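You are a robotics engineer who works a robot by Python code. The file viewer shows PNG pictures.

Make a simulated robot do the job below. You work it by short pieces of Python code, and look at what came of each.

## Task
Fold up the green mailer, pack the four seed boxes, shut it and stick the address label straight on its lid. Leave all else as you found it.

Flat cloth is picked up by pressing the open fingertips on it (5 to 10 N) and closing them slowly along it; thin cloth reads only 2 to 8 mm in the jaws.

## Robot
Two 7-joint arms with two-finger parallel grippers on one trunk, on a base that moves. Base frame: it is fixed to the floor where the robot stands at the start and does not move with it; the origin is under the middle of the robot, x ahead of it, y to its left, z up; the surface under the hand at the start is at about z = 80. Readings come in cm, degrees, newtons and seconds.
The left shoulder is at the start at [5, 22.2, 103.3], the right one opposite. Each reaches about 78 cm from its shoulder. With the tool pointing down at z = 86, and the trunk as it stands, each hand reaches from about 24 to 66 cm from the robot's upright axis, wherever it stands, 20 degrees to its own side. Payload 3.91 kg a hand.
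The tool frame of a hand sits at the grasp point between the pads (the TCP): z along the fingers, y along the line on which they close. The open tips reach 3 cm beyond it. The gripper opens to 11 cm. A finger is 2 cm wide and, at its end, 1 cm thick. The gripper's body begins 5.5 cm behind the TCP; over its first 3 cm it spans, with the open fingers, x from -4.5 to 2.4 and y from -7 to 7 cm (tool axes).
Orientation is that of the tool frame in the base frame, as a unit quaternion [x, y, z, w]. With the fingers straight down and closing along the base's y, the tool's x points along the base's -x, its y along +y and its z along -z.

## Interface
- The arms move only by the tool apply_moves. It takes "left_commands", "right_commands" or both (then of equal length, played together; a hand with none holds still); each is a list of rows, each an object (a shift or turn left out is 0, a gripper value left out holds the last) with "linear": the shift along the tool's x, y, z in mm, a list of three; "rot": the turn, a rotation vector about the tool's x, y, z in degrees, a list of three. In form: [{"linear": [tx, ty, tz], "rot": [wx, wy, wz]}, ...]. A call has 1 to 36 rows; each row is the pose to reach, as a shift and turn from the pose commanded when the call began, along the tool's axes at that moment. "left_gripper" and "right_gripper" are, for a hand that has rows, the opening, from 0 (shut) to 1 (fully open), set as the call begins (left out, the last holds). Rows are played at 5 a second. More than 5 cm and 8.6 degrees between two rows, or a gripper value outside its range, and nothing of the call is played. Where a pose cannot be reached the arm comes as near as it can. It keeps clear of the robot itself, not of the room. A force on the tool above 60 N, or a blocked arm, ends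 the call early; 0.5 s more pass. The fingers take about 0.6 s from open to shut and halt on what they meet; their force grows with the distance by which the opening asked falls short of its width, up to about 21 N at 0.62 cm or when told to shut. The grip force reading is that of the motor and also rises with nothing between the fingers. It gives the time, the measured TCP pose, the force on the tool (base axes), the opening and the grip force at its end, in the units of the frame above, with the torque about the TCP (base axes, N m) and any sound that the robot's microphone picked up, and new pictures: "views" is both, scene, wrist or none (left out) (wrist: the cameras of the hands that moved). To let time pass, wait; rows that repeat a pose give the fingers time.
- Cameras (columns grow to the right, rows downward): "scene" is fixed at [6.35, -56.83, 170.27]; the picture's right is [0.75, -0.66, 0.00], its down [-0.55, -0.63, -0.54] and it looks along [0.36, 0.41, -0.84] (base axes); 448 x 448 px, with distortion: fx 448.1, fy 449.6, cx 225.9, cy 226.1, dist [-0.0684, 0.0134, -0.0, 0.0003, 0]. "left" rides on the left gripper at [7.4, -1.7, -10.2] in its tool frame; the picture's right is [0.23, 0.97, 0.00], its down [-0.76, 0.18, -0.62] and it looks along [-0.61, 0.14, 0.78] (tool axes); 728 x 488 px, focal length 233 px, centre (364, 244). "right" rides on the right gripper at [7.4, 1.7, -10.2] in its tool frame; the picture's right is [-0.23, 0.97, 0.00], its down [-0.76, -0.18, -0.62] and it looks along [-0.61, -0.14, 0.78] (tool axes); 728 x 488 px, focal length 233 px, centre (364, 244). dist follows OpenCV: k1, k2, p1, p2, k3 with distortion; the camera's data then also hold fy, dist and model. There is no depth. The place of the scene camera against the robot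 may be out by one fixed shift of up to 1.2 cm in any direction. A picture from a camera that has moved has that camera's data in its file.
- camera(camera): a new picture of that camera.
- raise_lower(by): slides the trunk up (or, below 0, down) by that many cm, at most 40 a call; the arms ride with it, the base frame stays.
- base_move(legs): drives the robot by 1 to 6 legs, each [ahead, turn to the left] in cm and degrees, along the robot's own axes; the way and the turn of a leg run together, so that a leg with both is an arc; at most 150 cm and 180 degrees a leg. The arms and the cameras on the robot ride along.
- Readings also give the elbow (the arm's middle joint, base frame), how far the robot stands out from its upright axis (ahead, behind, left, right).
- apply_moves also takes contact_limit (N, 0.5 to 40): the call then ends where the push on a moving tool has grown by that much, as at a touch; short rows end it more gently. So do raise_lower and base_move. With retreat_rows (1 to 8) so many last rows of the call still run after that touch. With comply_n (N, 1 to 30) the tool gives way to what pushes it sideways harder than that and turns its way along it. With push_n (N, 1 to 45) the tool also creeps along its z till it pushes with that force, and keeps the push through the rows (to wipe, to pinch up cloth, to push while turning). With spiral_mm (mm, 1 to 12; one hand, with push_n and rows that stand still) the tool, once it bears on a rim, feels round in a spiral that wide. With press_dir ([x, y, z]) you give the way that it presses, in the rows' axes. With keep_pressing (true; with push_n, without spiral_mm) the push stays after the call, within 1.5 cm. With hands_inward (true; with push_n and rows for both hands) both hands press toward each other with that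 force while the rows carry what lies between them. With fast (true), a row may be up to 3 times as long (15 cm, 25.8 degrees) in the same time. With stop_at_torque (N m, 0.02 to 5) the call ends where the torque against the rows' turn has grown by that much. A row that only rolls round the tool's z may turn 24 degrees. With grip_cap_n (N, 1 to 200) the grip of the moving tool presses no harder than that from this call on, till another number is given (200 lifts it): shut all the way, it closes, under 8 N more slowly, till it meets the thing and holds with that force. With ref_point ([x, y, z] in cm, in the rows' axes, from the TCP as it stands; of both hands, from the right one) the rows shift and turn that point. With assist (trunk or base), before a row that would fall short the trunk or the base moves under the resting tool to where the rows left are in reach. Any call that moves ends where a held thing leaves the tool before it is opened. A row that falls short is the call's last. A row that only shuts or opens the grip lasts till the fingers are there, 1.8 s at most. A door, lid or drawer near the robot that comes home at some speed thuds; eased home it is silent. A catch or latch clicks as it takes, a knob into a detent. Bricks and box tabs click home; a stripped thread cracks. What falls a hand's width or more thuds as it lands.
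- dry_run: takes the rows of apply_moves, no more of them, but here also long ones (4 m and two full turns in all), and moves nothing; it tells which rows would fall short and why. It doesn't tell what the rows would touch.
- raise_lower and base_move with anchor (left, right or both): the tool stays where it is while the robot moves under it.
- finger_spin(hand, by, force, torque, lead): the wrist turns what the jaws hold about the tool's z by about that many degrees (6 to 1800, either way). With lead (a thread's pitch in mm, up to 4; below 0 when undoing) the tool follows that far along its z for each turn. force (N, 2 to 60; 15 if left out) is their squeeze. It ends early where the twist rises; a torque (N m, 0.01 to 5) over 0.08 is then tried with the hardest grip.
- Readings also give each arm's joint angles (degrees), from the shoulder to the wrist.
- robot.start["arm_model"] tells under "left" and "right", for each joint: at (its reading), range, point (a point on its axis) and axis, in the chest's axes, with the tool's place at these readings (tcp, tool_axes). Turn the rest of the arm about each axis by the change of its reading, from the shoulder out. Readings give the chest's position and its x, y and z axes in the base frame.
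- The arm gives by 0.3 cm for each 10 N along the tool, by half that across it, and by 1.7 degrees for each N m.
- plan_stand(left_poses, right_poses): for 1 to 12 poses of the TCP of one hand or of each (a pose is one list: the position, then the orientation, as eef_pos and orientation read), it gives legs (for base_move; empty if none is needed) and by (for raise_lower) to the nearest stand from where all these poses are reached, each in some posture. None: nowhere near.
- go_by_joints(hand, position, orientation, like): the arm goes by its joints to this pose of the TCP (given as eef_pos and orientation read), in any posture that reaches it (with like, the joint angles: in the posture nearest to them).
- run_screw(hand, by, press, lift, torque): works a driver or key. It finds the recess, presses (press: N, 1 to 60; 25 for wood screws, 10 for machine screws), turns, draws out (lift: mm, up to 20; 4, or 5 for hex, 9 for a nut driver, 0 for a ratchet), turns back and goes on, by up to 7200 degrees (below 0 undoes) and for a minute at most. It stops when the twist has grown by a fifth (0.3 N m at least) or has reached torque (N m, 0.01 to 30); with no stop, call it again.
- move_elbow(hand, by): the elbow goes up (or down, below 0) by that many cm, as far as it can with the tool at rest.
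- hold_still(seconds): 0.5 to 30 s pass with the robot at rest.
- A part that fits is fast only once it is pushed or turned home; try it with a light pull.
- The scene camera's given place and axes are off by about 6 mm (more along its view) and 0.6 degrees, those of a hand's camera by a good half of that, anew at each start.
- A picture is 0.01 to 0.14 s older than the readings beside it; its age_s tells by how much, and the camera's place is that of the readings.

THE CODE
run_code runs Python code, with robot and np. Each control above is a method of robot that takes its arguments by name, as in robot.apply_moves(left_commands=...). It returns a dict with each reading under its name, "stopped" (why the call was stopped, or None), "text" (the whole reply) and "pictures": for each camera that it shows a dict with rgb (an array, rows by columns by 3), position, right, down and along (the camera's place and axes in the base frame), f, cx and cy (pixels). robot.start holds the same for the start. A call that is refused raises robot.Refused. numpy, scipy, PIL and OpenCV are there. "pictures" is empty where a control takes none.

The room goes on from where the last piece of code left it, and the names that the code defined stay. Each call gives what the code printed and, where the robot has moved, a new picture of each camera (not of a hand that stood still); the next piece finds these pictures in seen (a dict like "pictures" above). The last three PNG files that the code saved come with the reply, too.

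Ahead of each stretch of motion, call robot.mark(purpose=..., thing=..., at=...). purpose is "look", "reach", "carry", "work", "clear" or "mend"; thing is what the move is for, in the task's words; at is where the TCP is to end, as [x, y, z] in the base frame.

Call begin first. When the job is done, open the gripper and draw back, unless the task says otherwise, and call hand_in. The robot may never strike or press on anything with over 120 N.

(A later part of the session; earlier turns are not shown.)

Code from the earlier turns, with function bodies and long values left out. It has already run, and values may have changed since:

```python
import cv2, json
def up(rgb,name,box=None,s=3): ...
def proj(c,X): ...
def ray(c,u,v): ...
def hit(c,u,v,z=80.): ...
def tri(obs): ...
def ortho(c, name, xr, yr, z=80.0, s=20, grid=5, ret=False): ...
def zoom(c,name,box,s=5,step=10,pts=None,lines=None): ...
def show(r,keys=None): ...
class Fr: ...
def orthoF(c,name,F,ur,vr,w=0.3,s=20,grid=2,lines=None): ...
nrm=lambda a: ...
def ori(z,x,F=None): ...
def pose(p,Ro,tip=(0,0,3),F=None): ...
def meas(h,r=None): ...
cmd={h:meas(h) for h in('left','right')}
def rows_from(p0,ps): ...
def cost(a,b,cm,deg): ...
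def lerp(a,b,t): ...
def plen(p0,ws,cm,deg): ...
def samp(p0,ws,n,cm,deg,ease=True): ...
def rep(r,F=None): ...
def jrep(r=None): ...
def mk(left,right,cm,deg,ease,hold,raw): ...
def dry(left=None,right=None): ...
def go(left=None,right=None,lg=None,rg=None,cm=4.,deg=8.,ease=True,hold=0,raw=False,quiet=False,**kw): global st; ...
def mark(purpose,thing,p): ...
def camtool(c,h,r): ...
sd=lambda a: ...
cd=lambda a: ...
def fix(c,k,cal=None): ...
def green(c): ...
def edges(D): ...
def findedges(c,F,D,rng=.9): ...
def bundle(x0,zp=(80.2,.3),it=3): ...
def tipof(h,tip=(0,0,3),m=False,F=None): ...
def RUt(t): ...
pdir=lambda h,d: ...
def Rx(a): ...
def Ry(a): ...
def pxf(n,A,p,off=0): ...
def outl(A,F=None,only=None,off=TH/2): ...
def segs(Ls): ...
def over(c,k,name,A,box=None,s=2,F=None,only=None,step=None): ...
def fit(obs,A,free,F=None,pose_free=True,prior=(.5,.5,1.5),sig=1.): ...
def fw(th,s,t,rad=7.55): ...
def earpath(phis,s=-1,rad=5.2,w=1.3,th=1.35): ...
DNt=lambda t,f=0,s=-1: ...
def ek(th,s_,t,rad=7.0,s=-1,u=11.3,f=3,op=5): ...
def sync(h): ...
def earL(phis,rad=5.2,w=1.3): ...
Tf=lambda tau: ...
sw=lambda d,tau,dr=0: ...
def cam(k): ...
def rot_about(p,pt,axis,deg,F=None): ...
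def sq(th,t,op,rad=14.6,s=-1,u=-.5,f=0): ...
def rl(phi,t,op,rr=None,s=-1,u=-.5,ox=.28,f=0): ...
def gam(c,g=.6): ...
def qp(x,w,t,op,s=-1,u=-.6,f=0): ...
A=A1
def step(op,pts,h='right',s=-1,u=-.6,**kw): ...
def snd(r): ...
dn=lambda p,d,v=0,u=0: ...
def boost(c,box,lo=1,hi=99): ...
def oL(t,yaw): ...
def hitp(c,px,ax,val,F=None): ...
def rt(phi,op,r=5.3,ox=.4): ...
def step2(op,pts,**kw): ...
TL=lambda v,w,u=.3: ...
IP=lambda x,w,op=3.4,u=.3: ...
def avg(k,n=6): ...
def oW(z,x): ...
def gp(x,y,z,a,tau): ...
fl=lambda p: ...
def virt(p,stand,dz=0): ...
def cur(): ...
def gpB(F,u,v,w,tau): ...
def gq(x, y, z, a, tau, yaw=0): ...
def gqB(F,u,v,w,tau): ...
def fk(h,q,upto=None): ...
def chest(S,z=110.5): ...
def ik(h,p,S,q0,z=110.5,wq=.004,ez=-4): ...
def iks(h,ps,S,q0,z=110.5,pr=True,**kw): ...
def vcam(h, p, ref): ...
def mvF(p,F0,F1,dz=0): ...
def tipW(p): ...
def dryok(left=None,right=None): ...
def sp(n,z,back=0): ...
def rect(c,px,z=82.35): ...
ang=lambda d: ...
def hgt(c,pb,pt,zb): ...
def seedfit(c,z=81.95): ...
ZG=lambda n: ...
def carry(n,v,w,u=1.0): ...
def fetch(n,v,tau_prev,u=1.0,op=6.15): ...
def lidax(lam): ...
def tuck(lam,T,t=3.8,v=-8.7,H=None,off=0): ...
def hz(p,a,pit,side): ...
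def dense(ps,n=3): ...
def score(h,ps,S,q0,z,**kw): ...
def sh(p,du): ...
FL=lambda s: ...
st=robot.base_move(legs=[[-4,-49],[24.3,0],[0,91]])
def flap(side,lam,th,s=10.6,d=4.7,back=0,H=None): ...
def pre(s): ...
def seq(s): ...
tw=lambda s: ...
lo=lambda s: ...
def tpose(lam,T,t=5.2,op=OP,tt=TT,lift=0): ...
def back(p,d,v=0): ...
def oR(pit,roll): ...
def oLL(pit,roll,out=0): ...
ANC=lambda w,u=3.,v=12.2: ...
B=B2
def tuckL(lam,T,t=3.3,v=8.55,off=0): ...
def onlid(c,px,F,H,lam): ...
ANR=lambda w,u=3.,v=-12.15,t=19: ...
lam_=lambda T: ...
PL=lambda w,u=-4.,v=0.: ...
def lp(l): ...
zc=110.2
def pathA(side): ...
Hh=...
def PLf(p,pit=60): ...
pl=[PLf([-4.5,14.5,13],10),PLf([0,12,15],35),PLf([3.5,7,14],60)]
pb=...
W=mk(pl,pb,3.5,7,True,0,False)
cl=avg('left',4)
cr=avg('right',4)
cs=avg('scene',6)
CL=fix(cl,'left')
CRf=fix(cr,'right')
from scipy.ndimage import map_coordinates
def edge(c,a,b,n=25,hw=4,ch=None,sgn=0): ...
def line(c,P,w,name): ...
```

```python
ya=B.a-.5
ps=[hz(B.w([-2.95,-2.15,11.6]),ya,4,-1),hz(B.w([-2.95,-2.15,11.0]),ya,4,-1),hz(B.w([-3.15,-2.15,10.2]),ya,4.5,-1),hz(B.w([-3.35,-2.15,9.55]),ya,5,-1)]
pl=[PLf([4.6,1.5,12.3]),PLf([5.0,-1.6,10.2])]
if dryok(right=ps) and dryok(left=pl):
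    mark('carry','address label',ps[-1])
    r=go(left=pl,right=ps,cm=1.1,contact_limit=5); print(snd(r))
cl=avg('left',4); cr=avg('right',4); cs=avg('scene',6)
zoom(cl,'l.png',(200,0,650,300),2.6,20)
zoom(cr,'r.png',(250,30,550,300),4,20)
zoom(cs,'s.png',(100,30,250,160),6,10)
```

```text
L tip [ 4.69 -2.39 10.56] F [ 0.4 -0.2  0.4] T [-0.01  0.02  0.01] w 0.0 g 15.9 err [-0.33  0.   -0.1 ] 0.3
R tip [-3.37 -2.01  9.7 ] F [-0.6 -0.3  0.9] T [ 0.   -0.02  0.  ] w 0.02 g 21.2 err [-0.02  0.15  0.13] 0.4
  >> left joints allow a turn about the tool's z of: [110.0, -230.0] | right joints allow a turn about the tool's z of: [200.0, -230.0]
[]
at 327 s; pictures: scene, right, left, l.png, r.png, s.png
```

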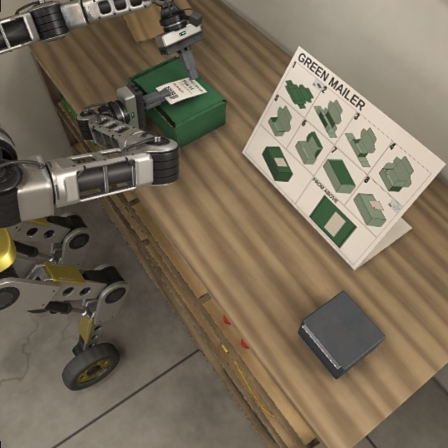

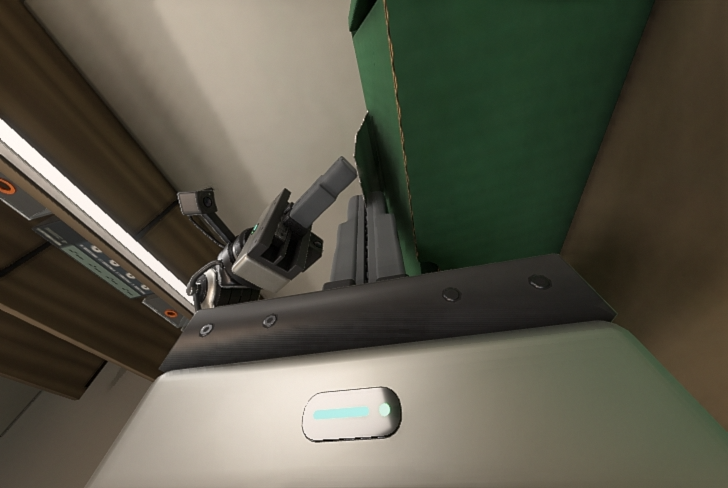

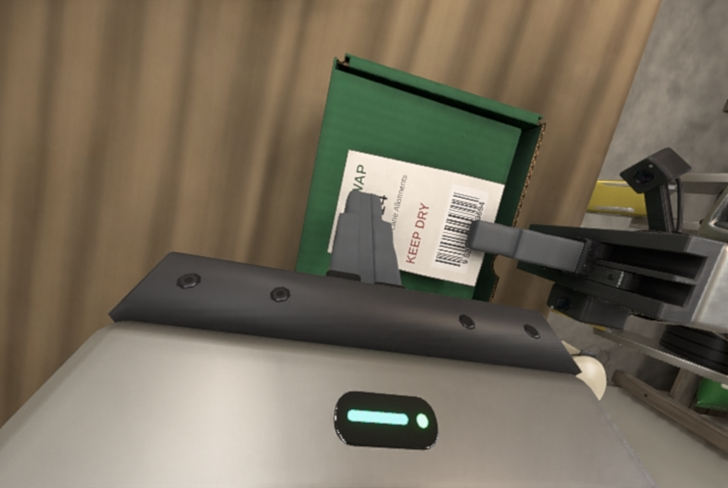

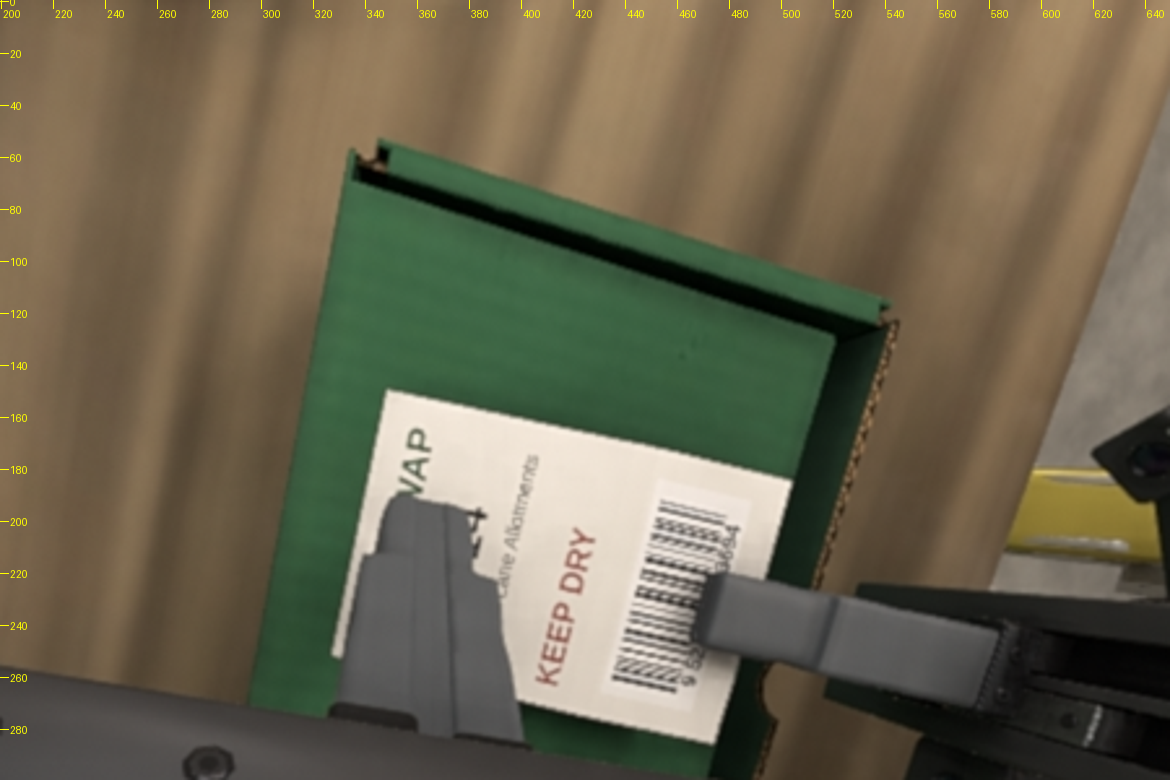

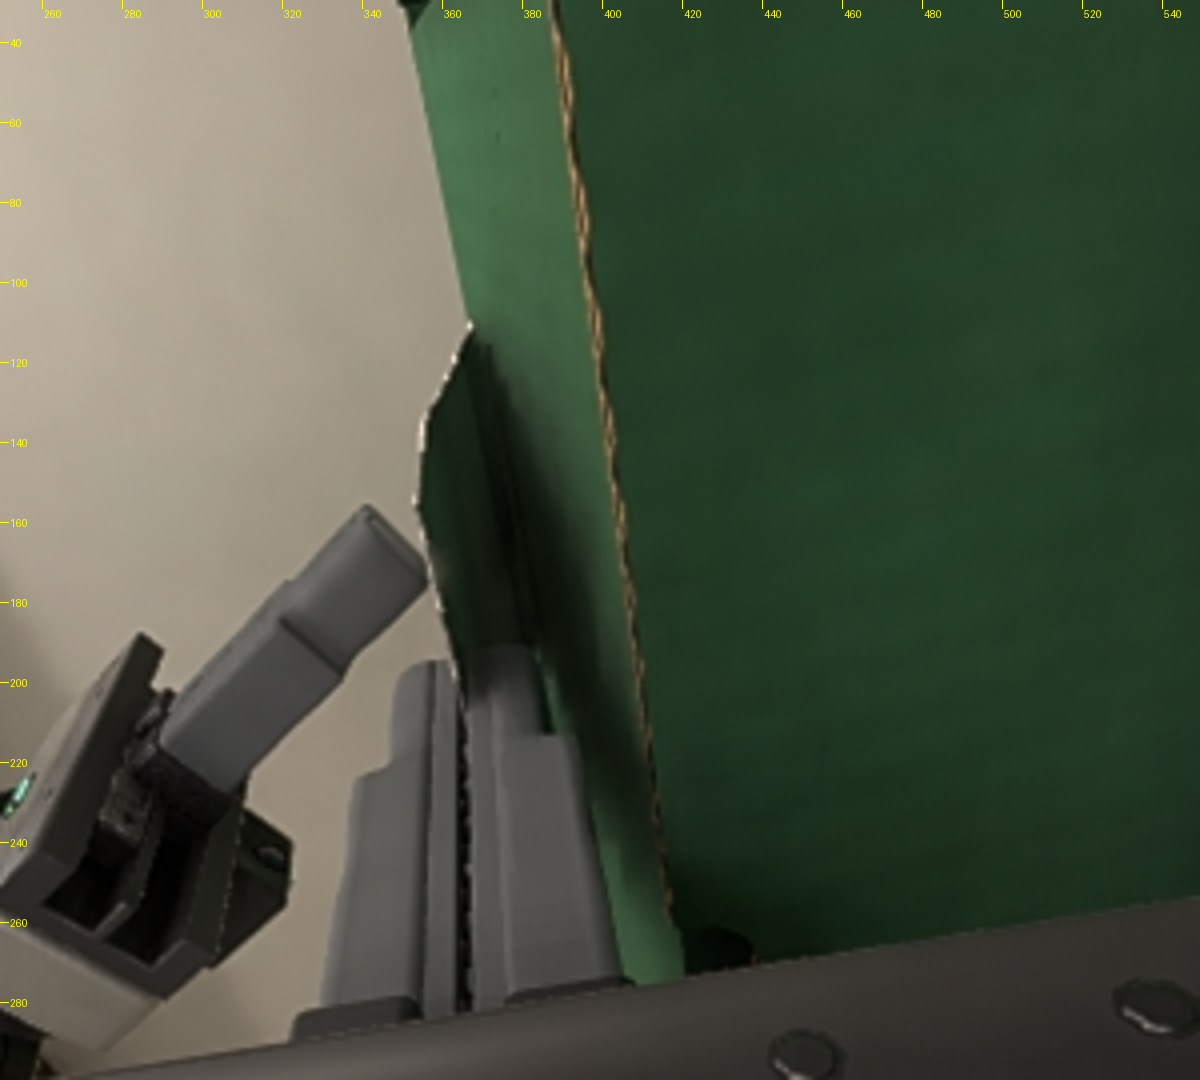

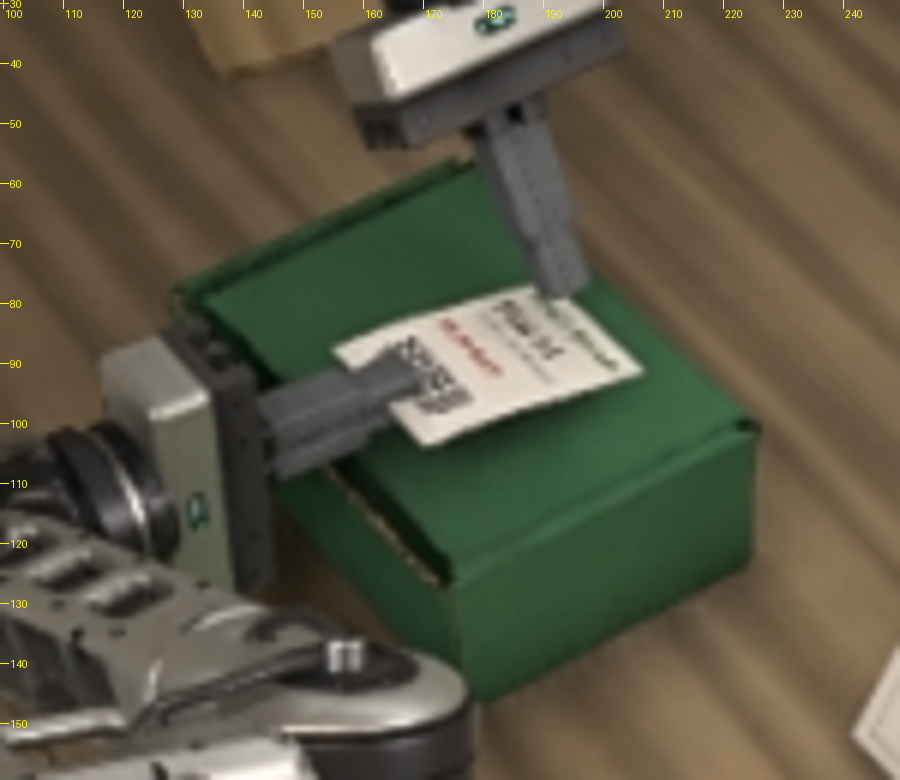

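```python
CL=fix(cl,'left')
line(CL,np.r_[edge(CL,(348,149),(341,185),10,hw=3),edge(CL,(331,234),(327.3,252),5,hw=2)],7.95,'label far')
line(CL,np.r_[edge(CL,(504,184),(494.5,220),10),edge(CL,(483,255),(474,285),10)],9.85,'label near')
line(CL,edge(CL,(333,68),(295,268),ch=[1,-1,0]),8.0,'hinge')
line(CL,edge(CL,(520.5,130),(505.5,182),hw=3),7.5,'lid front')
line(CL,edge(CL,(336,68.5),(520.5,129),hw=3,sgn=1),[8,7.5],'lid right')
for k,uv,w in(('fr',(348,149),7.95),('fl',(327.3,252),7.95),('nr',(504,184),9.85),('nl',(474,285.5),9.85)): print(k,B.l(hit(CL,*uv,80+w)).round(2))
```

```text
label far mid [ 6.34 -2.98] angle -0.9 rms 0.008
label near mid [-4.99 -2.13] angle -0.78 rms 0.009
hinge mid [ 8.47 -4.21] angle -0.57 rms 0.006
lid front mid [-6.76 -8.85] angle -1.0 rms 0.009
lid right mid [  1.11 -11.04] angle -0.15 rms 0.007
fr [ 6.31 -6.18  7.95]
fl [6.38 1.56 7.95]
nr [-4.97 -6.    9.85]
nl [-4.9   1.68  9.85]
at 327 s; pictures: none, as the robot has not moved
```

```python
ps=[PLf([5.25,-2.1,8.9]),PLf([5.25,-2.2,7.1])]
if dryok(left=ps):
    mark('work','address label (press it on)',PLf([5.25,-2.2,7.9]))
    r=go(left=ps,cm=.45,ease=False,contact_limit=6); print(snd(r))
cl=avg('left',4); cr=avg('right',4)
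zoom(cl,'l.png',(200,0,650,300),2.6,20)
zoom(cr,'r.png',(250,30,550,300),4,20)
```

```text
L tip [ 5.07 -2.95  8.44] F [0.4 0.5 1. ] T [ 0.05  0.   -0.04] w 0.0 g 16.7 err [0. 0. 0.] 0.0
R tip [-3.24 -2.12  9.73] F [ 0.1 -0.5  0.7] T [-0.01  0.01  0.  ] w 0.02 g 21.2 err [0.11 0.04 0.16] 0.5
  >> left joints allow a turn about the tool's z of: [110.0, -230.0] | stopped in row 8 (left hand): the force on the tool changed by as much as was asked; the commanded pose now lies on the row's line, as far along as the tool got
[]
at 329 s; pictures: scene, left, l.png, r.png
```

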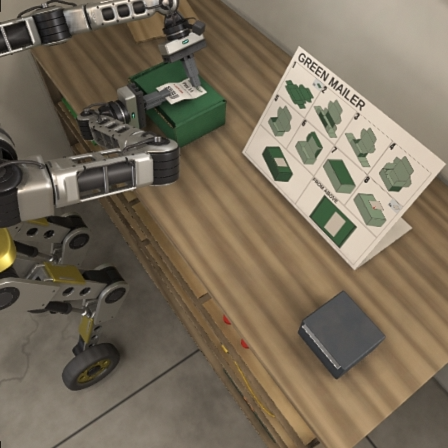

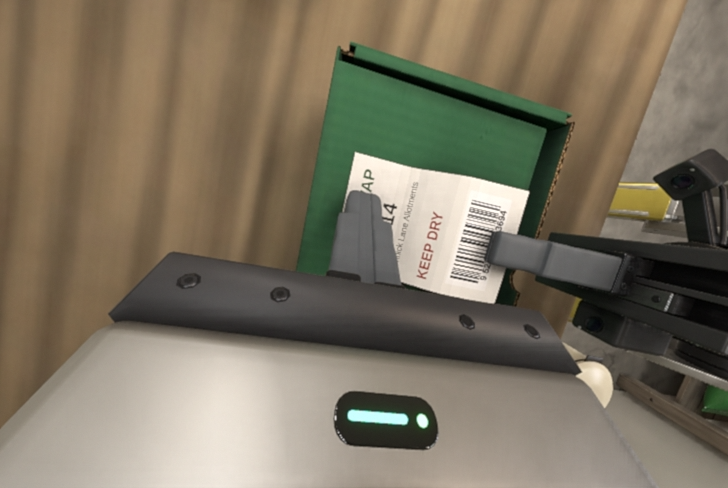

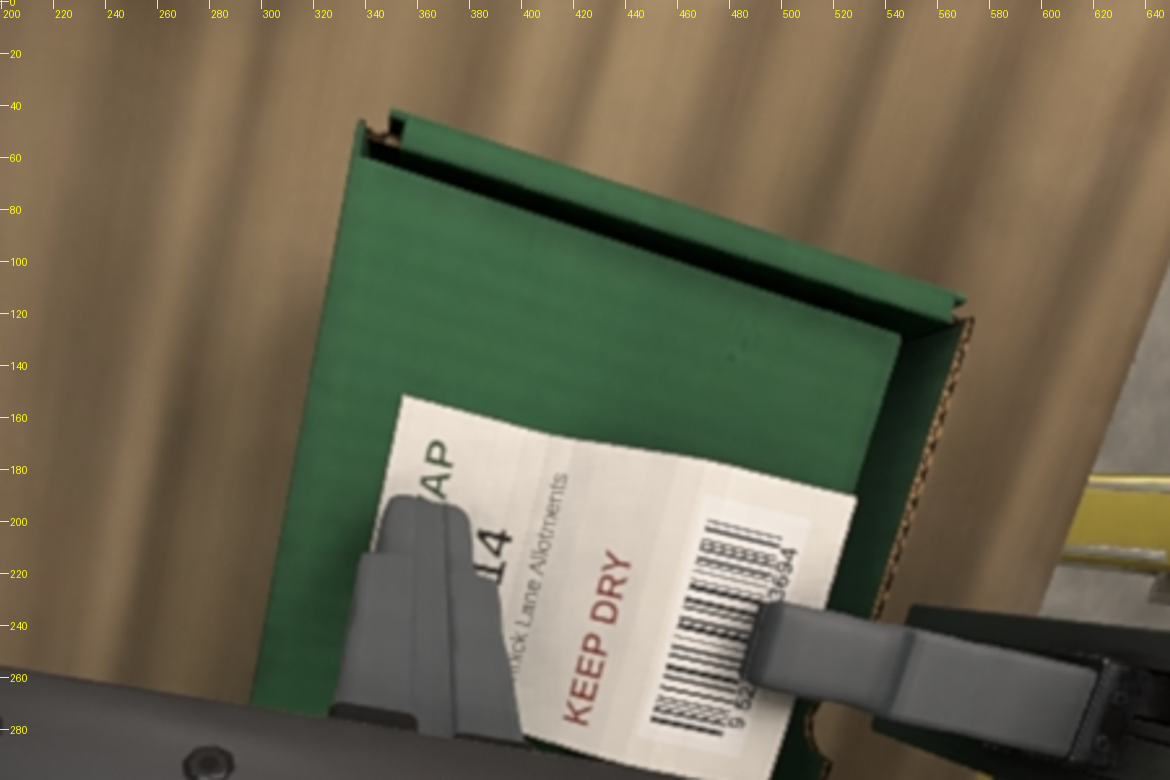

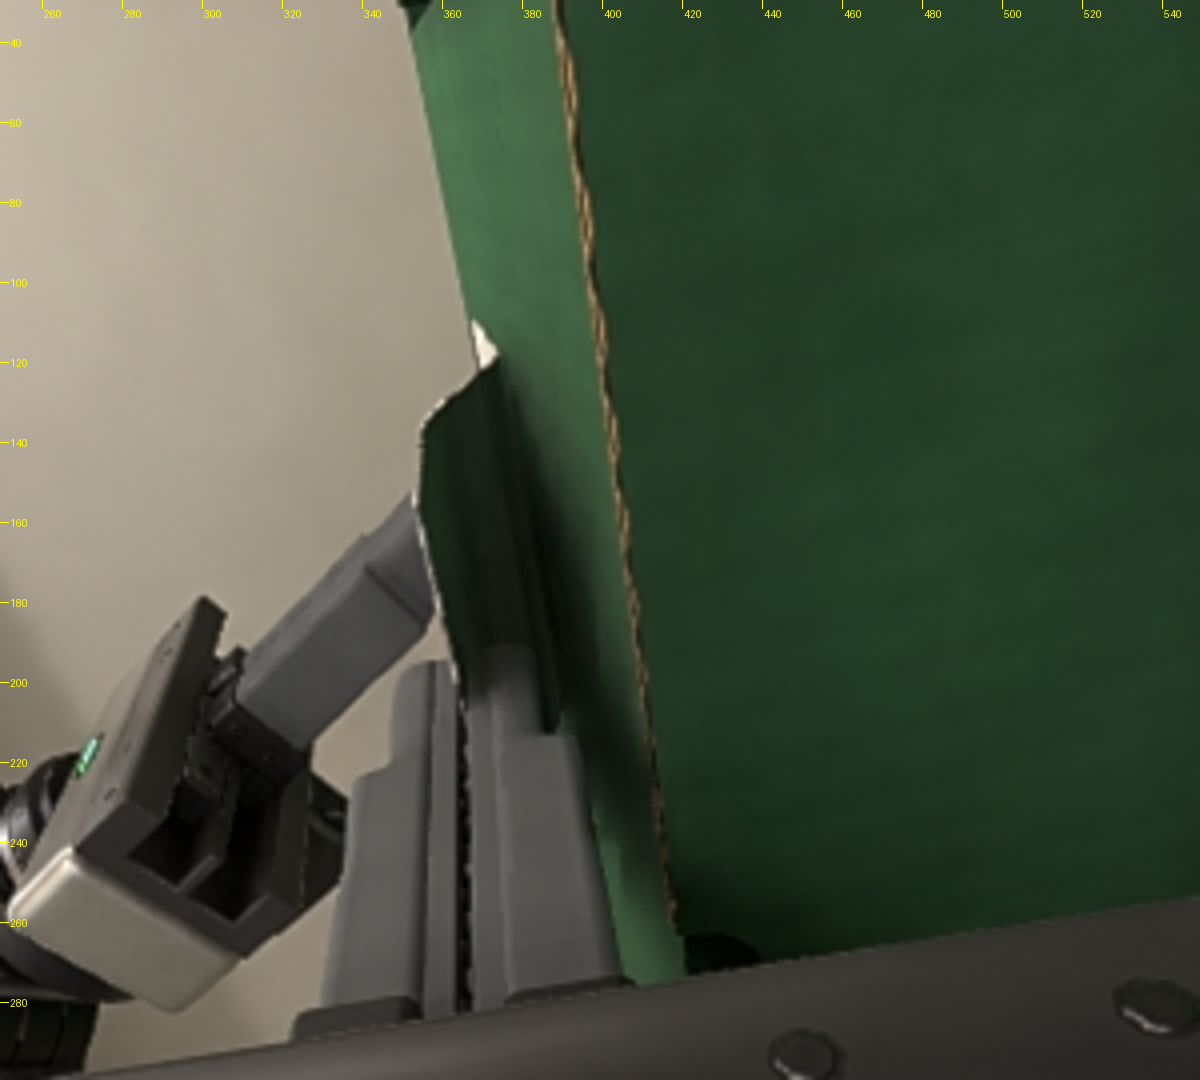

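```python
pl=(cmd['left'][0]+np.array([0,0,-.28]),cmd['left'][1])
p1=(cmd['right'][0]+np.array([0,0,.1]),cmd['right'][1]); p2=back(p1,4.2)
if dryok(right=[p1,p2]):
    mark('clear','address label',p2)
    r=go(left=[pl],right=[p1],rg=.9,hold=3,ease=False); print(snd(r))
    if not r['stopped']: r=go(right=[p2],cm=1.,contact_limit=5); print(snd(r))
cl=avg('left',4); cr=avg('right',4); cs=avg('scene',6)
zoom(cl,'l.png',(200,0,650,300),2.6,20)
zoom(cr,'r.png',(250,30,550,300),4,20)
zoom(cs,'s.png',(100,30,250,160),6,10)
```

```text
L tip [ 5.13 -2.95  8.41] F [-1.1  0.8  5.8] T [0.01 0.01 0.  ] w 0.0 g 16.1 err [ 0.05 -0.01  0.25] 0.1
R tip [-3.23 -2.12  9.78] F [0.4 0.6 0.3] T [ 0.01 -0.01  0.02] w 0.81 g 0.0 err [0.12 0.04 0.11] 0.5
  >> left_mean force: [-0.99, 1.78, 5.45] | right_mean force: [-0.15, 0.02, -0.18] | left joints allow a turn about the tool's z of: [110.0, -230.0] | right joints allow a turn about the tool's z of: [200.0, -230.0]
[]
L tip [ 5.13 -2.96  8.41] F [-1.3  1.   6. ] T [ 0.01 -0.01  0.  ] w 0.0 g 15.9 err [ 0.05 -0.02  0.25] 0.1
R tip [-7.41 -1.96 10.19] F [0.3 0.6 0.3] T [ 0.01  0.   -0.01] w 0.81 g 0.1 err [0.12 0.15 0.15] 0.4
  >> right joints allow a turn about the tool's z of: [200.0, -240.0]
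[]
at 332 s; pictures: scene, right, l.png, r.png, s.png
```

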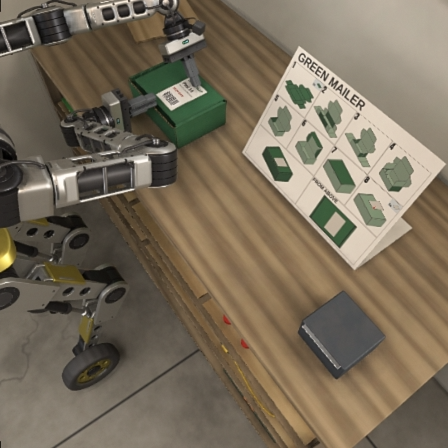

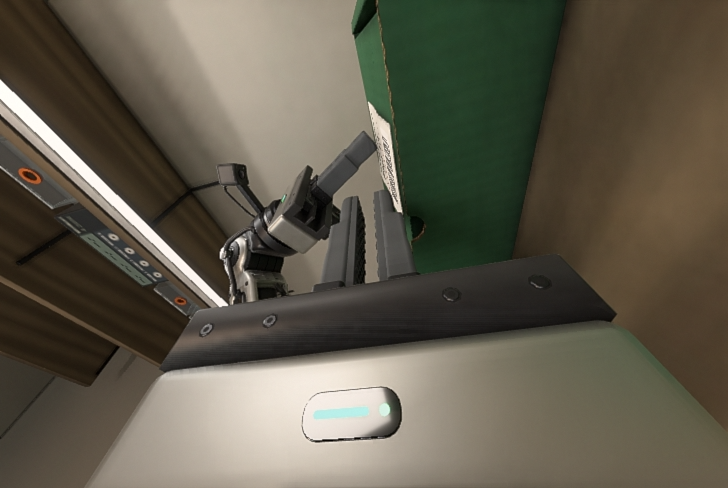

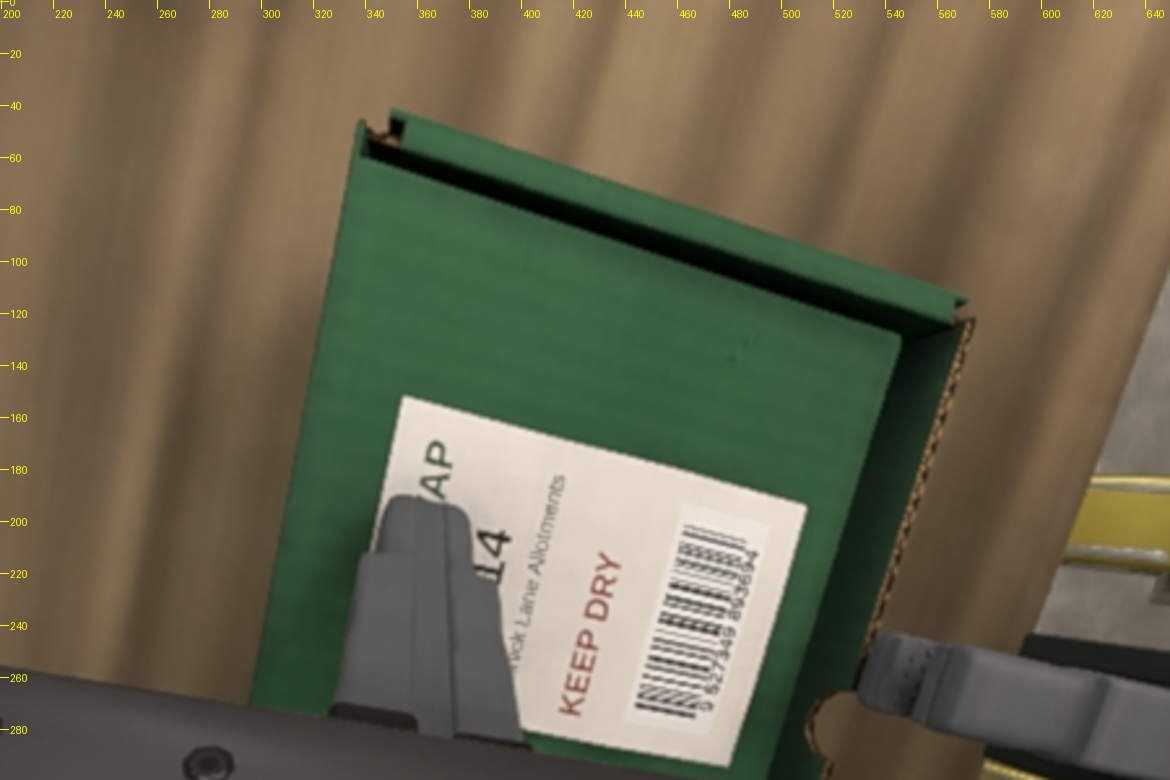

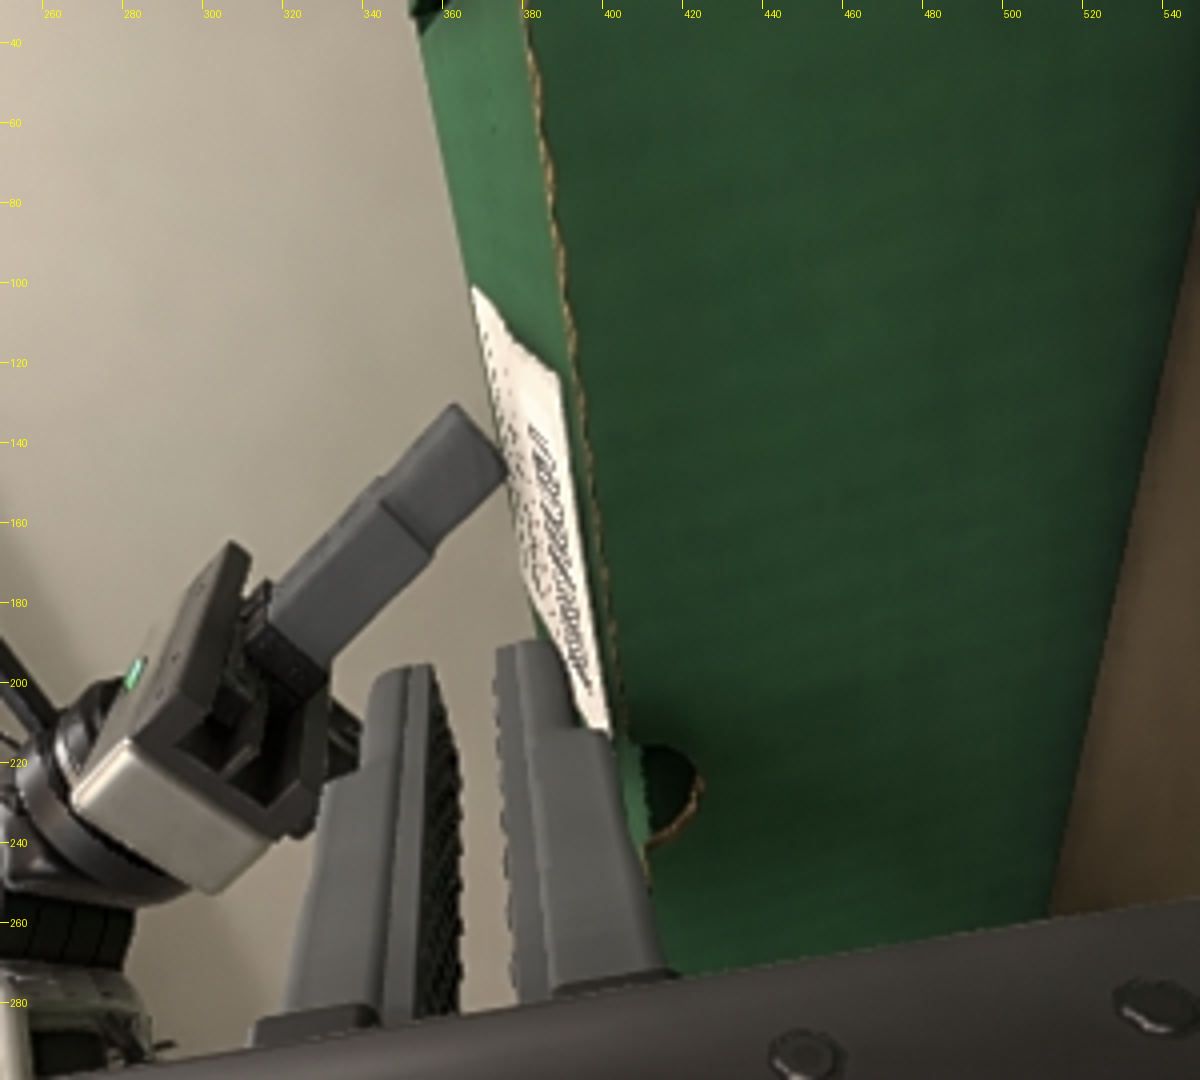

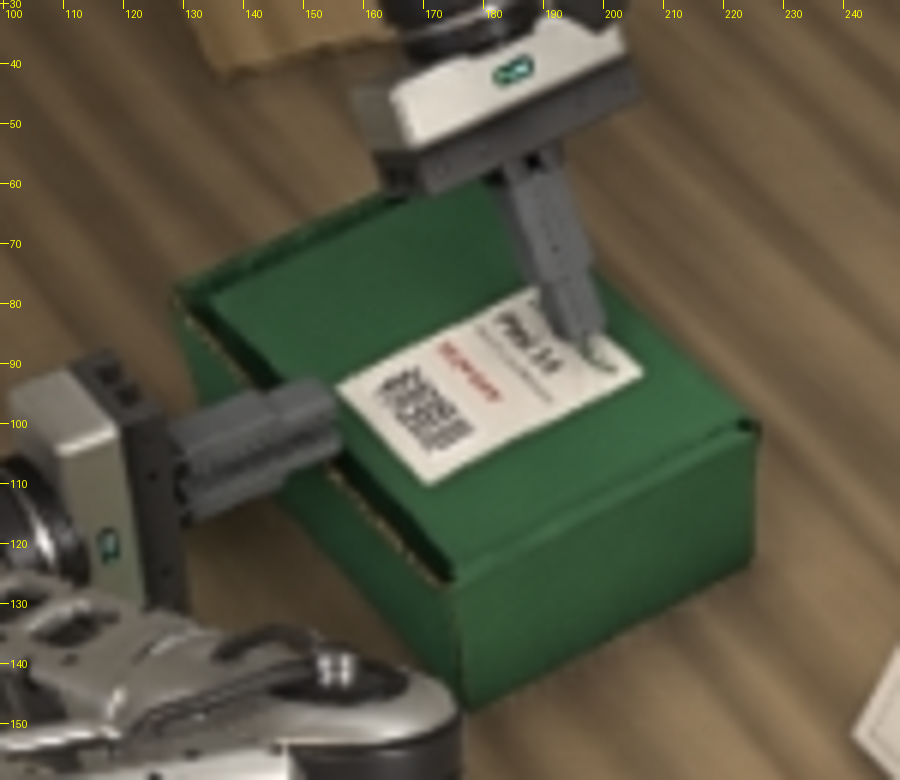

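```python
p=hz(B.w([-7.55,-2.3,8.1]),ya,5,-1)
def wl(u): return np.interp(u,[-5.9,5.9],[7.5,7.97])
def wipe(pts,N=6,cm=1.2):
    base=tipof('left',(-.9,0,3))[2]-wl(tipof('left',(-.9,0,3))[0])
    ps=[PLf([u,v,wl(u)+base]) for u,v in pts]
    if not dryok(left=ps): return None
    mark('work','address label (rub it down)',ps[-1])
    return go(left=ps,cm=cm,push_n=N,press_dir=cmd['left'][1].inv().apply([0,0,-1.]).tolist())
if dryok(right=[p]):
    mark('reach','mailer front wall (steady it)',p)
    r=go(right=[p],rg=0,cm=.45,ease=False,contact_limit=6)
    if r['stopped']:
        r=go(right=[(cmd['right'][0]+np.array([0,0,-.25]),cmd['right'][1])],ease=False)
        r=wipe([(-4.0,-2.2)]); print(snd(r))
cl=avg('left',4); cr=avg('right',4); cs=avg('scene',6)
zoom(cl,'l.png',(100,0,550,300),2.6,20)
zoom(cr,'r.png',(250,30,550,300),4,20)
zoom(cs,'s.png',(100,30,250,160),6,10)
```

```text
L tip [ 5.2  -2.99  8.4 ] F [0.8 0.1 1.9] T [-0.01 -0.04  0.01] w 0.0 g 16.9 err [ 0.12 -0.05  0.24] 0.2
R tip [-7.41 -2.11  8.64] F [-0.9  1.1  3.8] T [ 0.01 -0.02  0.02] w 0.0 g 15.4 err [-0.06  0.02  0.08] 0.0
  >> right joints allow a turn about the tool's z of: [200.0, -240.0] | stopped in row 5 (right hand): the force on the tool changed by as much as was asked; the commanded pose now lies on the row's line, as far along as the tool got
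L tip [ 5.18 -2.99  8.4 ] F [1.2 0.6 0.9] T [-0.03 -0.04  0.  ] w 0.0 g 16.1 err [ 0.09 -0.05  0.24] 0.3
R tip [-7.46 -2.23  8.62] F [-1.8  0.6  6.6] T [-0.05 -0.14  0.  ] w 0.0 g 14.9 err [-0.11 -0.1   0.29] 0.3
  >> right joints allow a turn about the tool's z of: [190.0, -240.0]
L tip [-3.73 -2.86  8.32] F [4.5 0.8 6.6] T [-0.03 -0.12  0.03] w 0.0 g 16.3 err [0.09 0.12 0.3 ] 0.0
R tip [-7.39 -2.11  8.66] F [-0.1  0.3  6.6] T [-0.03 -0.08 -0.01] w 0.0 g 14.9 err [-0.04  0.02  0.32] 0.5
  >> left joints allow a turn about the tool's z of: [130.0, -210.0]
[]
at 337 s; pictures: scene, right, left, l.png, r.png, s.png
```

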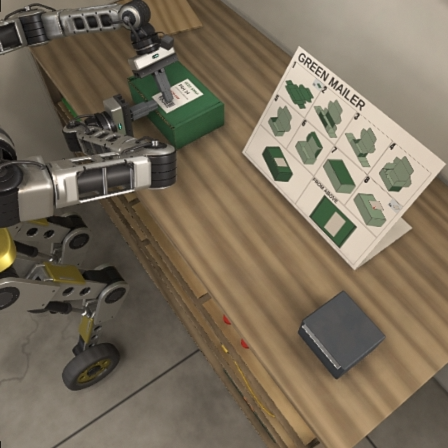

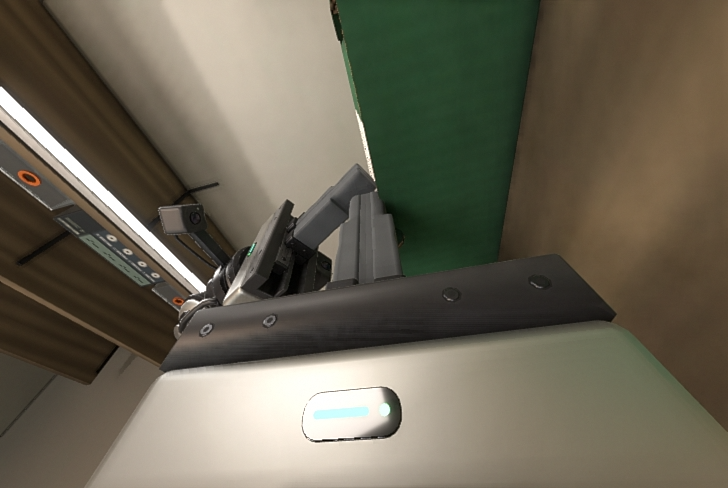

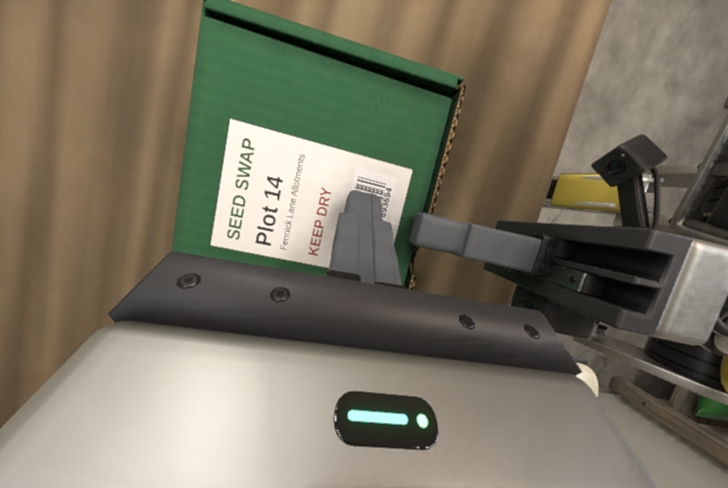

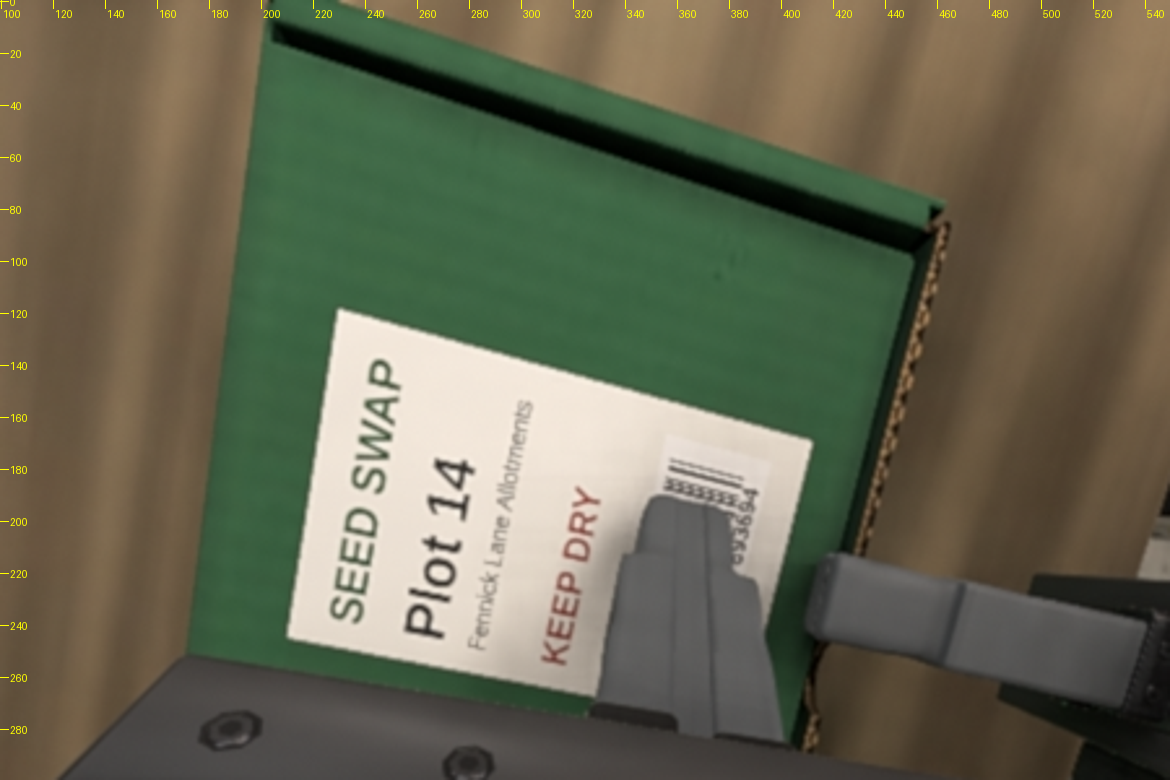

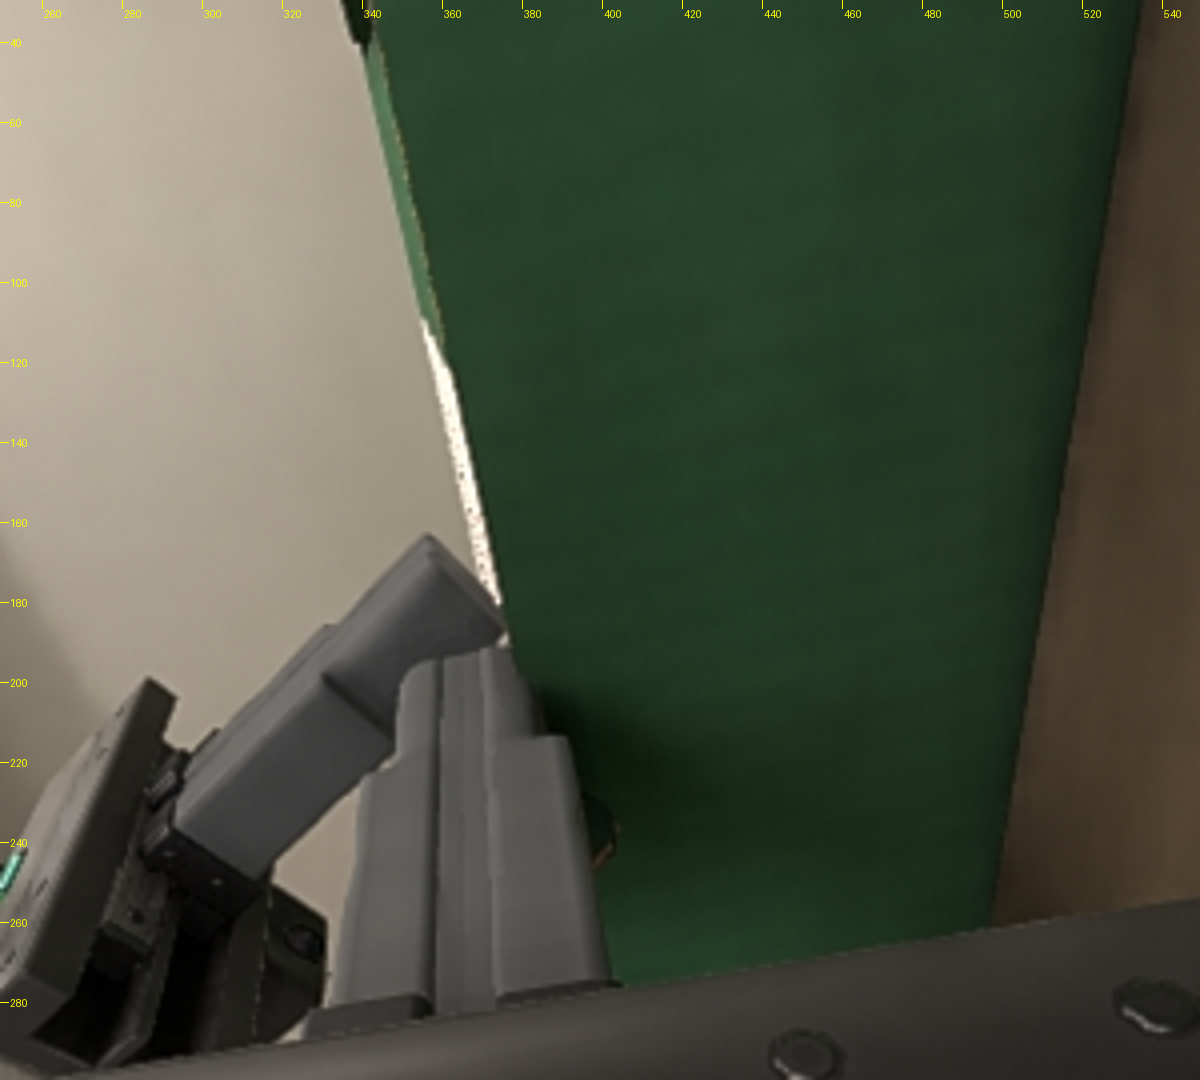

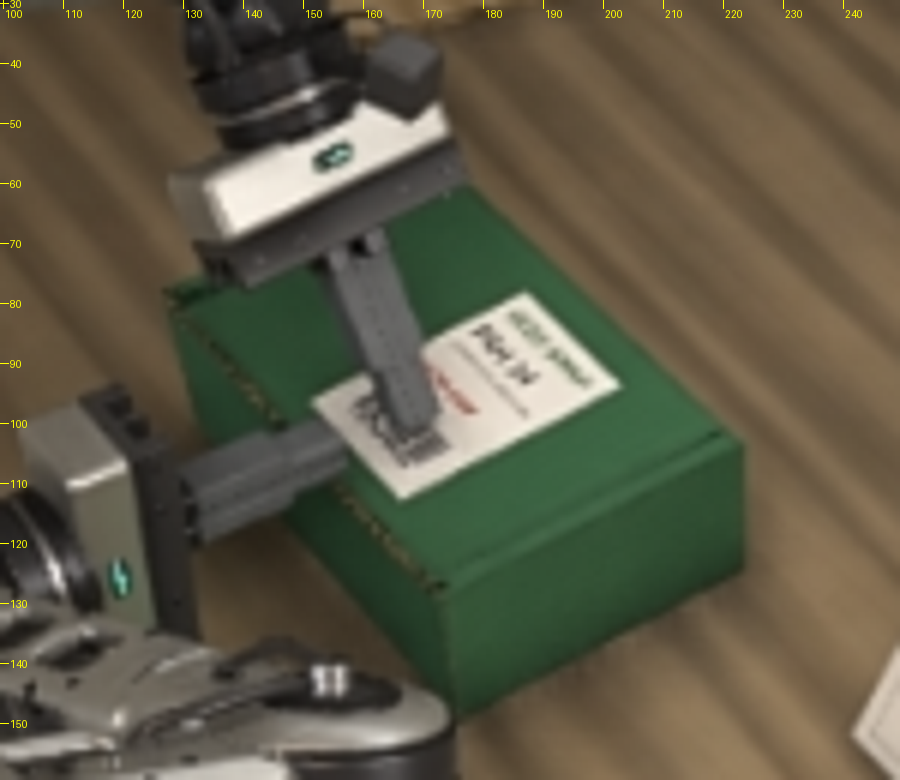

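```python
CL=fix(cl,'left')
line(CL,edge(CL,(229.5,118),(210,244.5)),7.95,'label far')
line(CL,edge(CL,(229.5,118),(412,169)),7.9,'label right')
line(CL,edge(CL,(201,12),(172,248),ch=[1,-1,0]),8.0,'hinge')
line(CL,edge(CL,(451,98),(424,208),hw=2.5),7.85,'lid front')
line(CL,edge(CL,(205,15.5),(451,97),hw=3,sgn=1),[8,7.85],'lid right')
C4={k:B.l(hit(CL,*uv,87.9)) for k,uv in(('fr',(229.5,118)),('fl',(210,244.5)),('nr',(412,169)))}; print({k:v.round(2) for k,v in C4.items()})
def wl(u): return np.interp(u,[-5.9,5.9],[7.85,7.97])
un=C4['nr'][0]+1.0; uf=C4['fr'][0]-.9; vr=C4['fr'][1]+.9; vl=C4['fl'][1]-.9
print(un,uf,vr,vl)
pts=[(un,-2.3),(un,vr+.5),(un+.6,vr),(uf-.5,vr),(uf+.1,vr+.6),(uf+.1,vl-.5),(uf-.5,vl),(un+.5,vl),(un,vl-.5),(un,-1.6)]
print(dryok(left=[PLf([u,v,7.6]) for u,v in pts]))
```

```text
label far mid [ 5.01 -2.39] angle -1.35 rms 0.006
label right mid [-0.58 -6.02] angle -1.51 rms 0.005
hinge mid [ 7.14 -4.79] angle -0.95 rms 0.005
lid front mid [-7.99 -7.23] angle -0.94 rms 0.004
lid right mid [ -0.17 -10.91] angle -1.31 rms 0.003
{'fr': array([ 4.94, -6.17,  7.9 ]), 'fl': array([5.12, 1.59, 7.9 ]), 'nr': array([-6.56, -5.87,  7.9 ])}
-5.556962116268139 4.042971486816765 -5.270407184998111 0.6894368682629181
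True
at 337 s; pictures: scene
```

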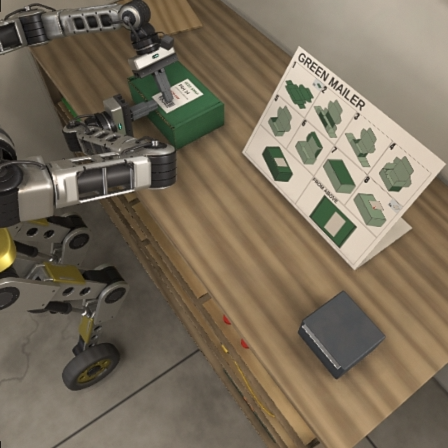

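```python
un=-5.35; uf=4.6
pts=[(uf,-5.0),(un,-4.9),(un,-2.4),(uf,0.55),(un,0.75)]
r=wipe(pts,N=6,cm=1.6); print(snd(r))
cl=avg('left',4); cs=avg('scene',6)
zoom(cl,'l.png',(100,0,550,300),2.6,20)
zoom(cs,'s.png',(100,30,250,160),6,10)
```

```text
L tip [-5.36  0.1   8.22] F [3.4 0.5 5.3] T [-0.   -0.11  0.06] w 0.0 g 15.8 err [0.07 0.09 0.25] 0.0
R tip [-7.43 -2.14  8.67] F [-0.7 -1.8  7.5] T [ 0.05 -0.21 -0.01] w 0.0 g 14.7 err [-0.08  0.    0.33] 0.5
  >> left joints allow a turn about the tool's z of: [130.0, -210.0]
[]
at 343 s; pictures: scene, left, l.png, s.png
```

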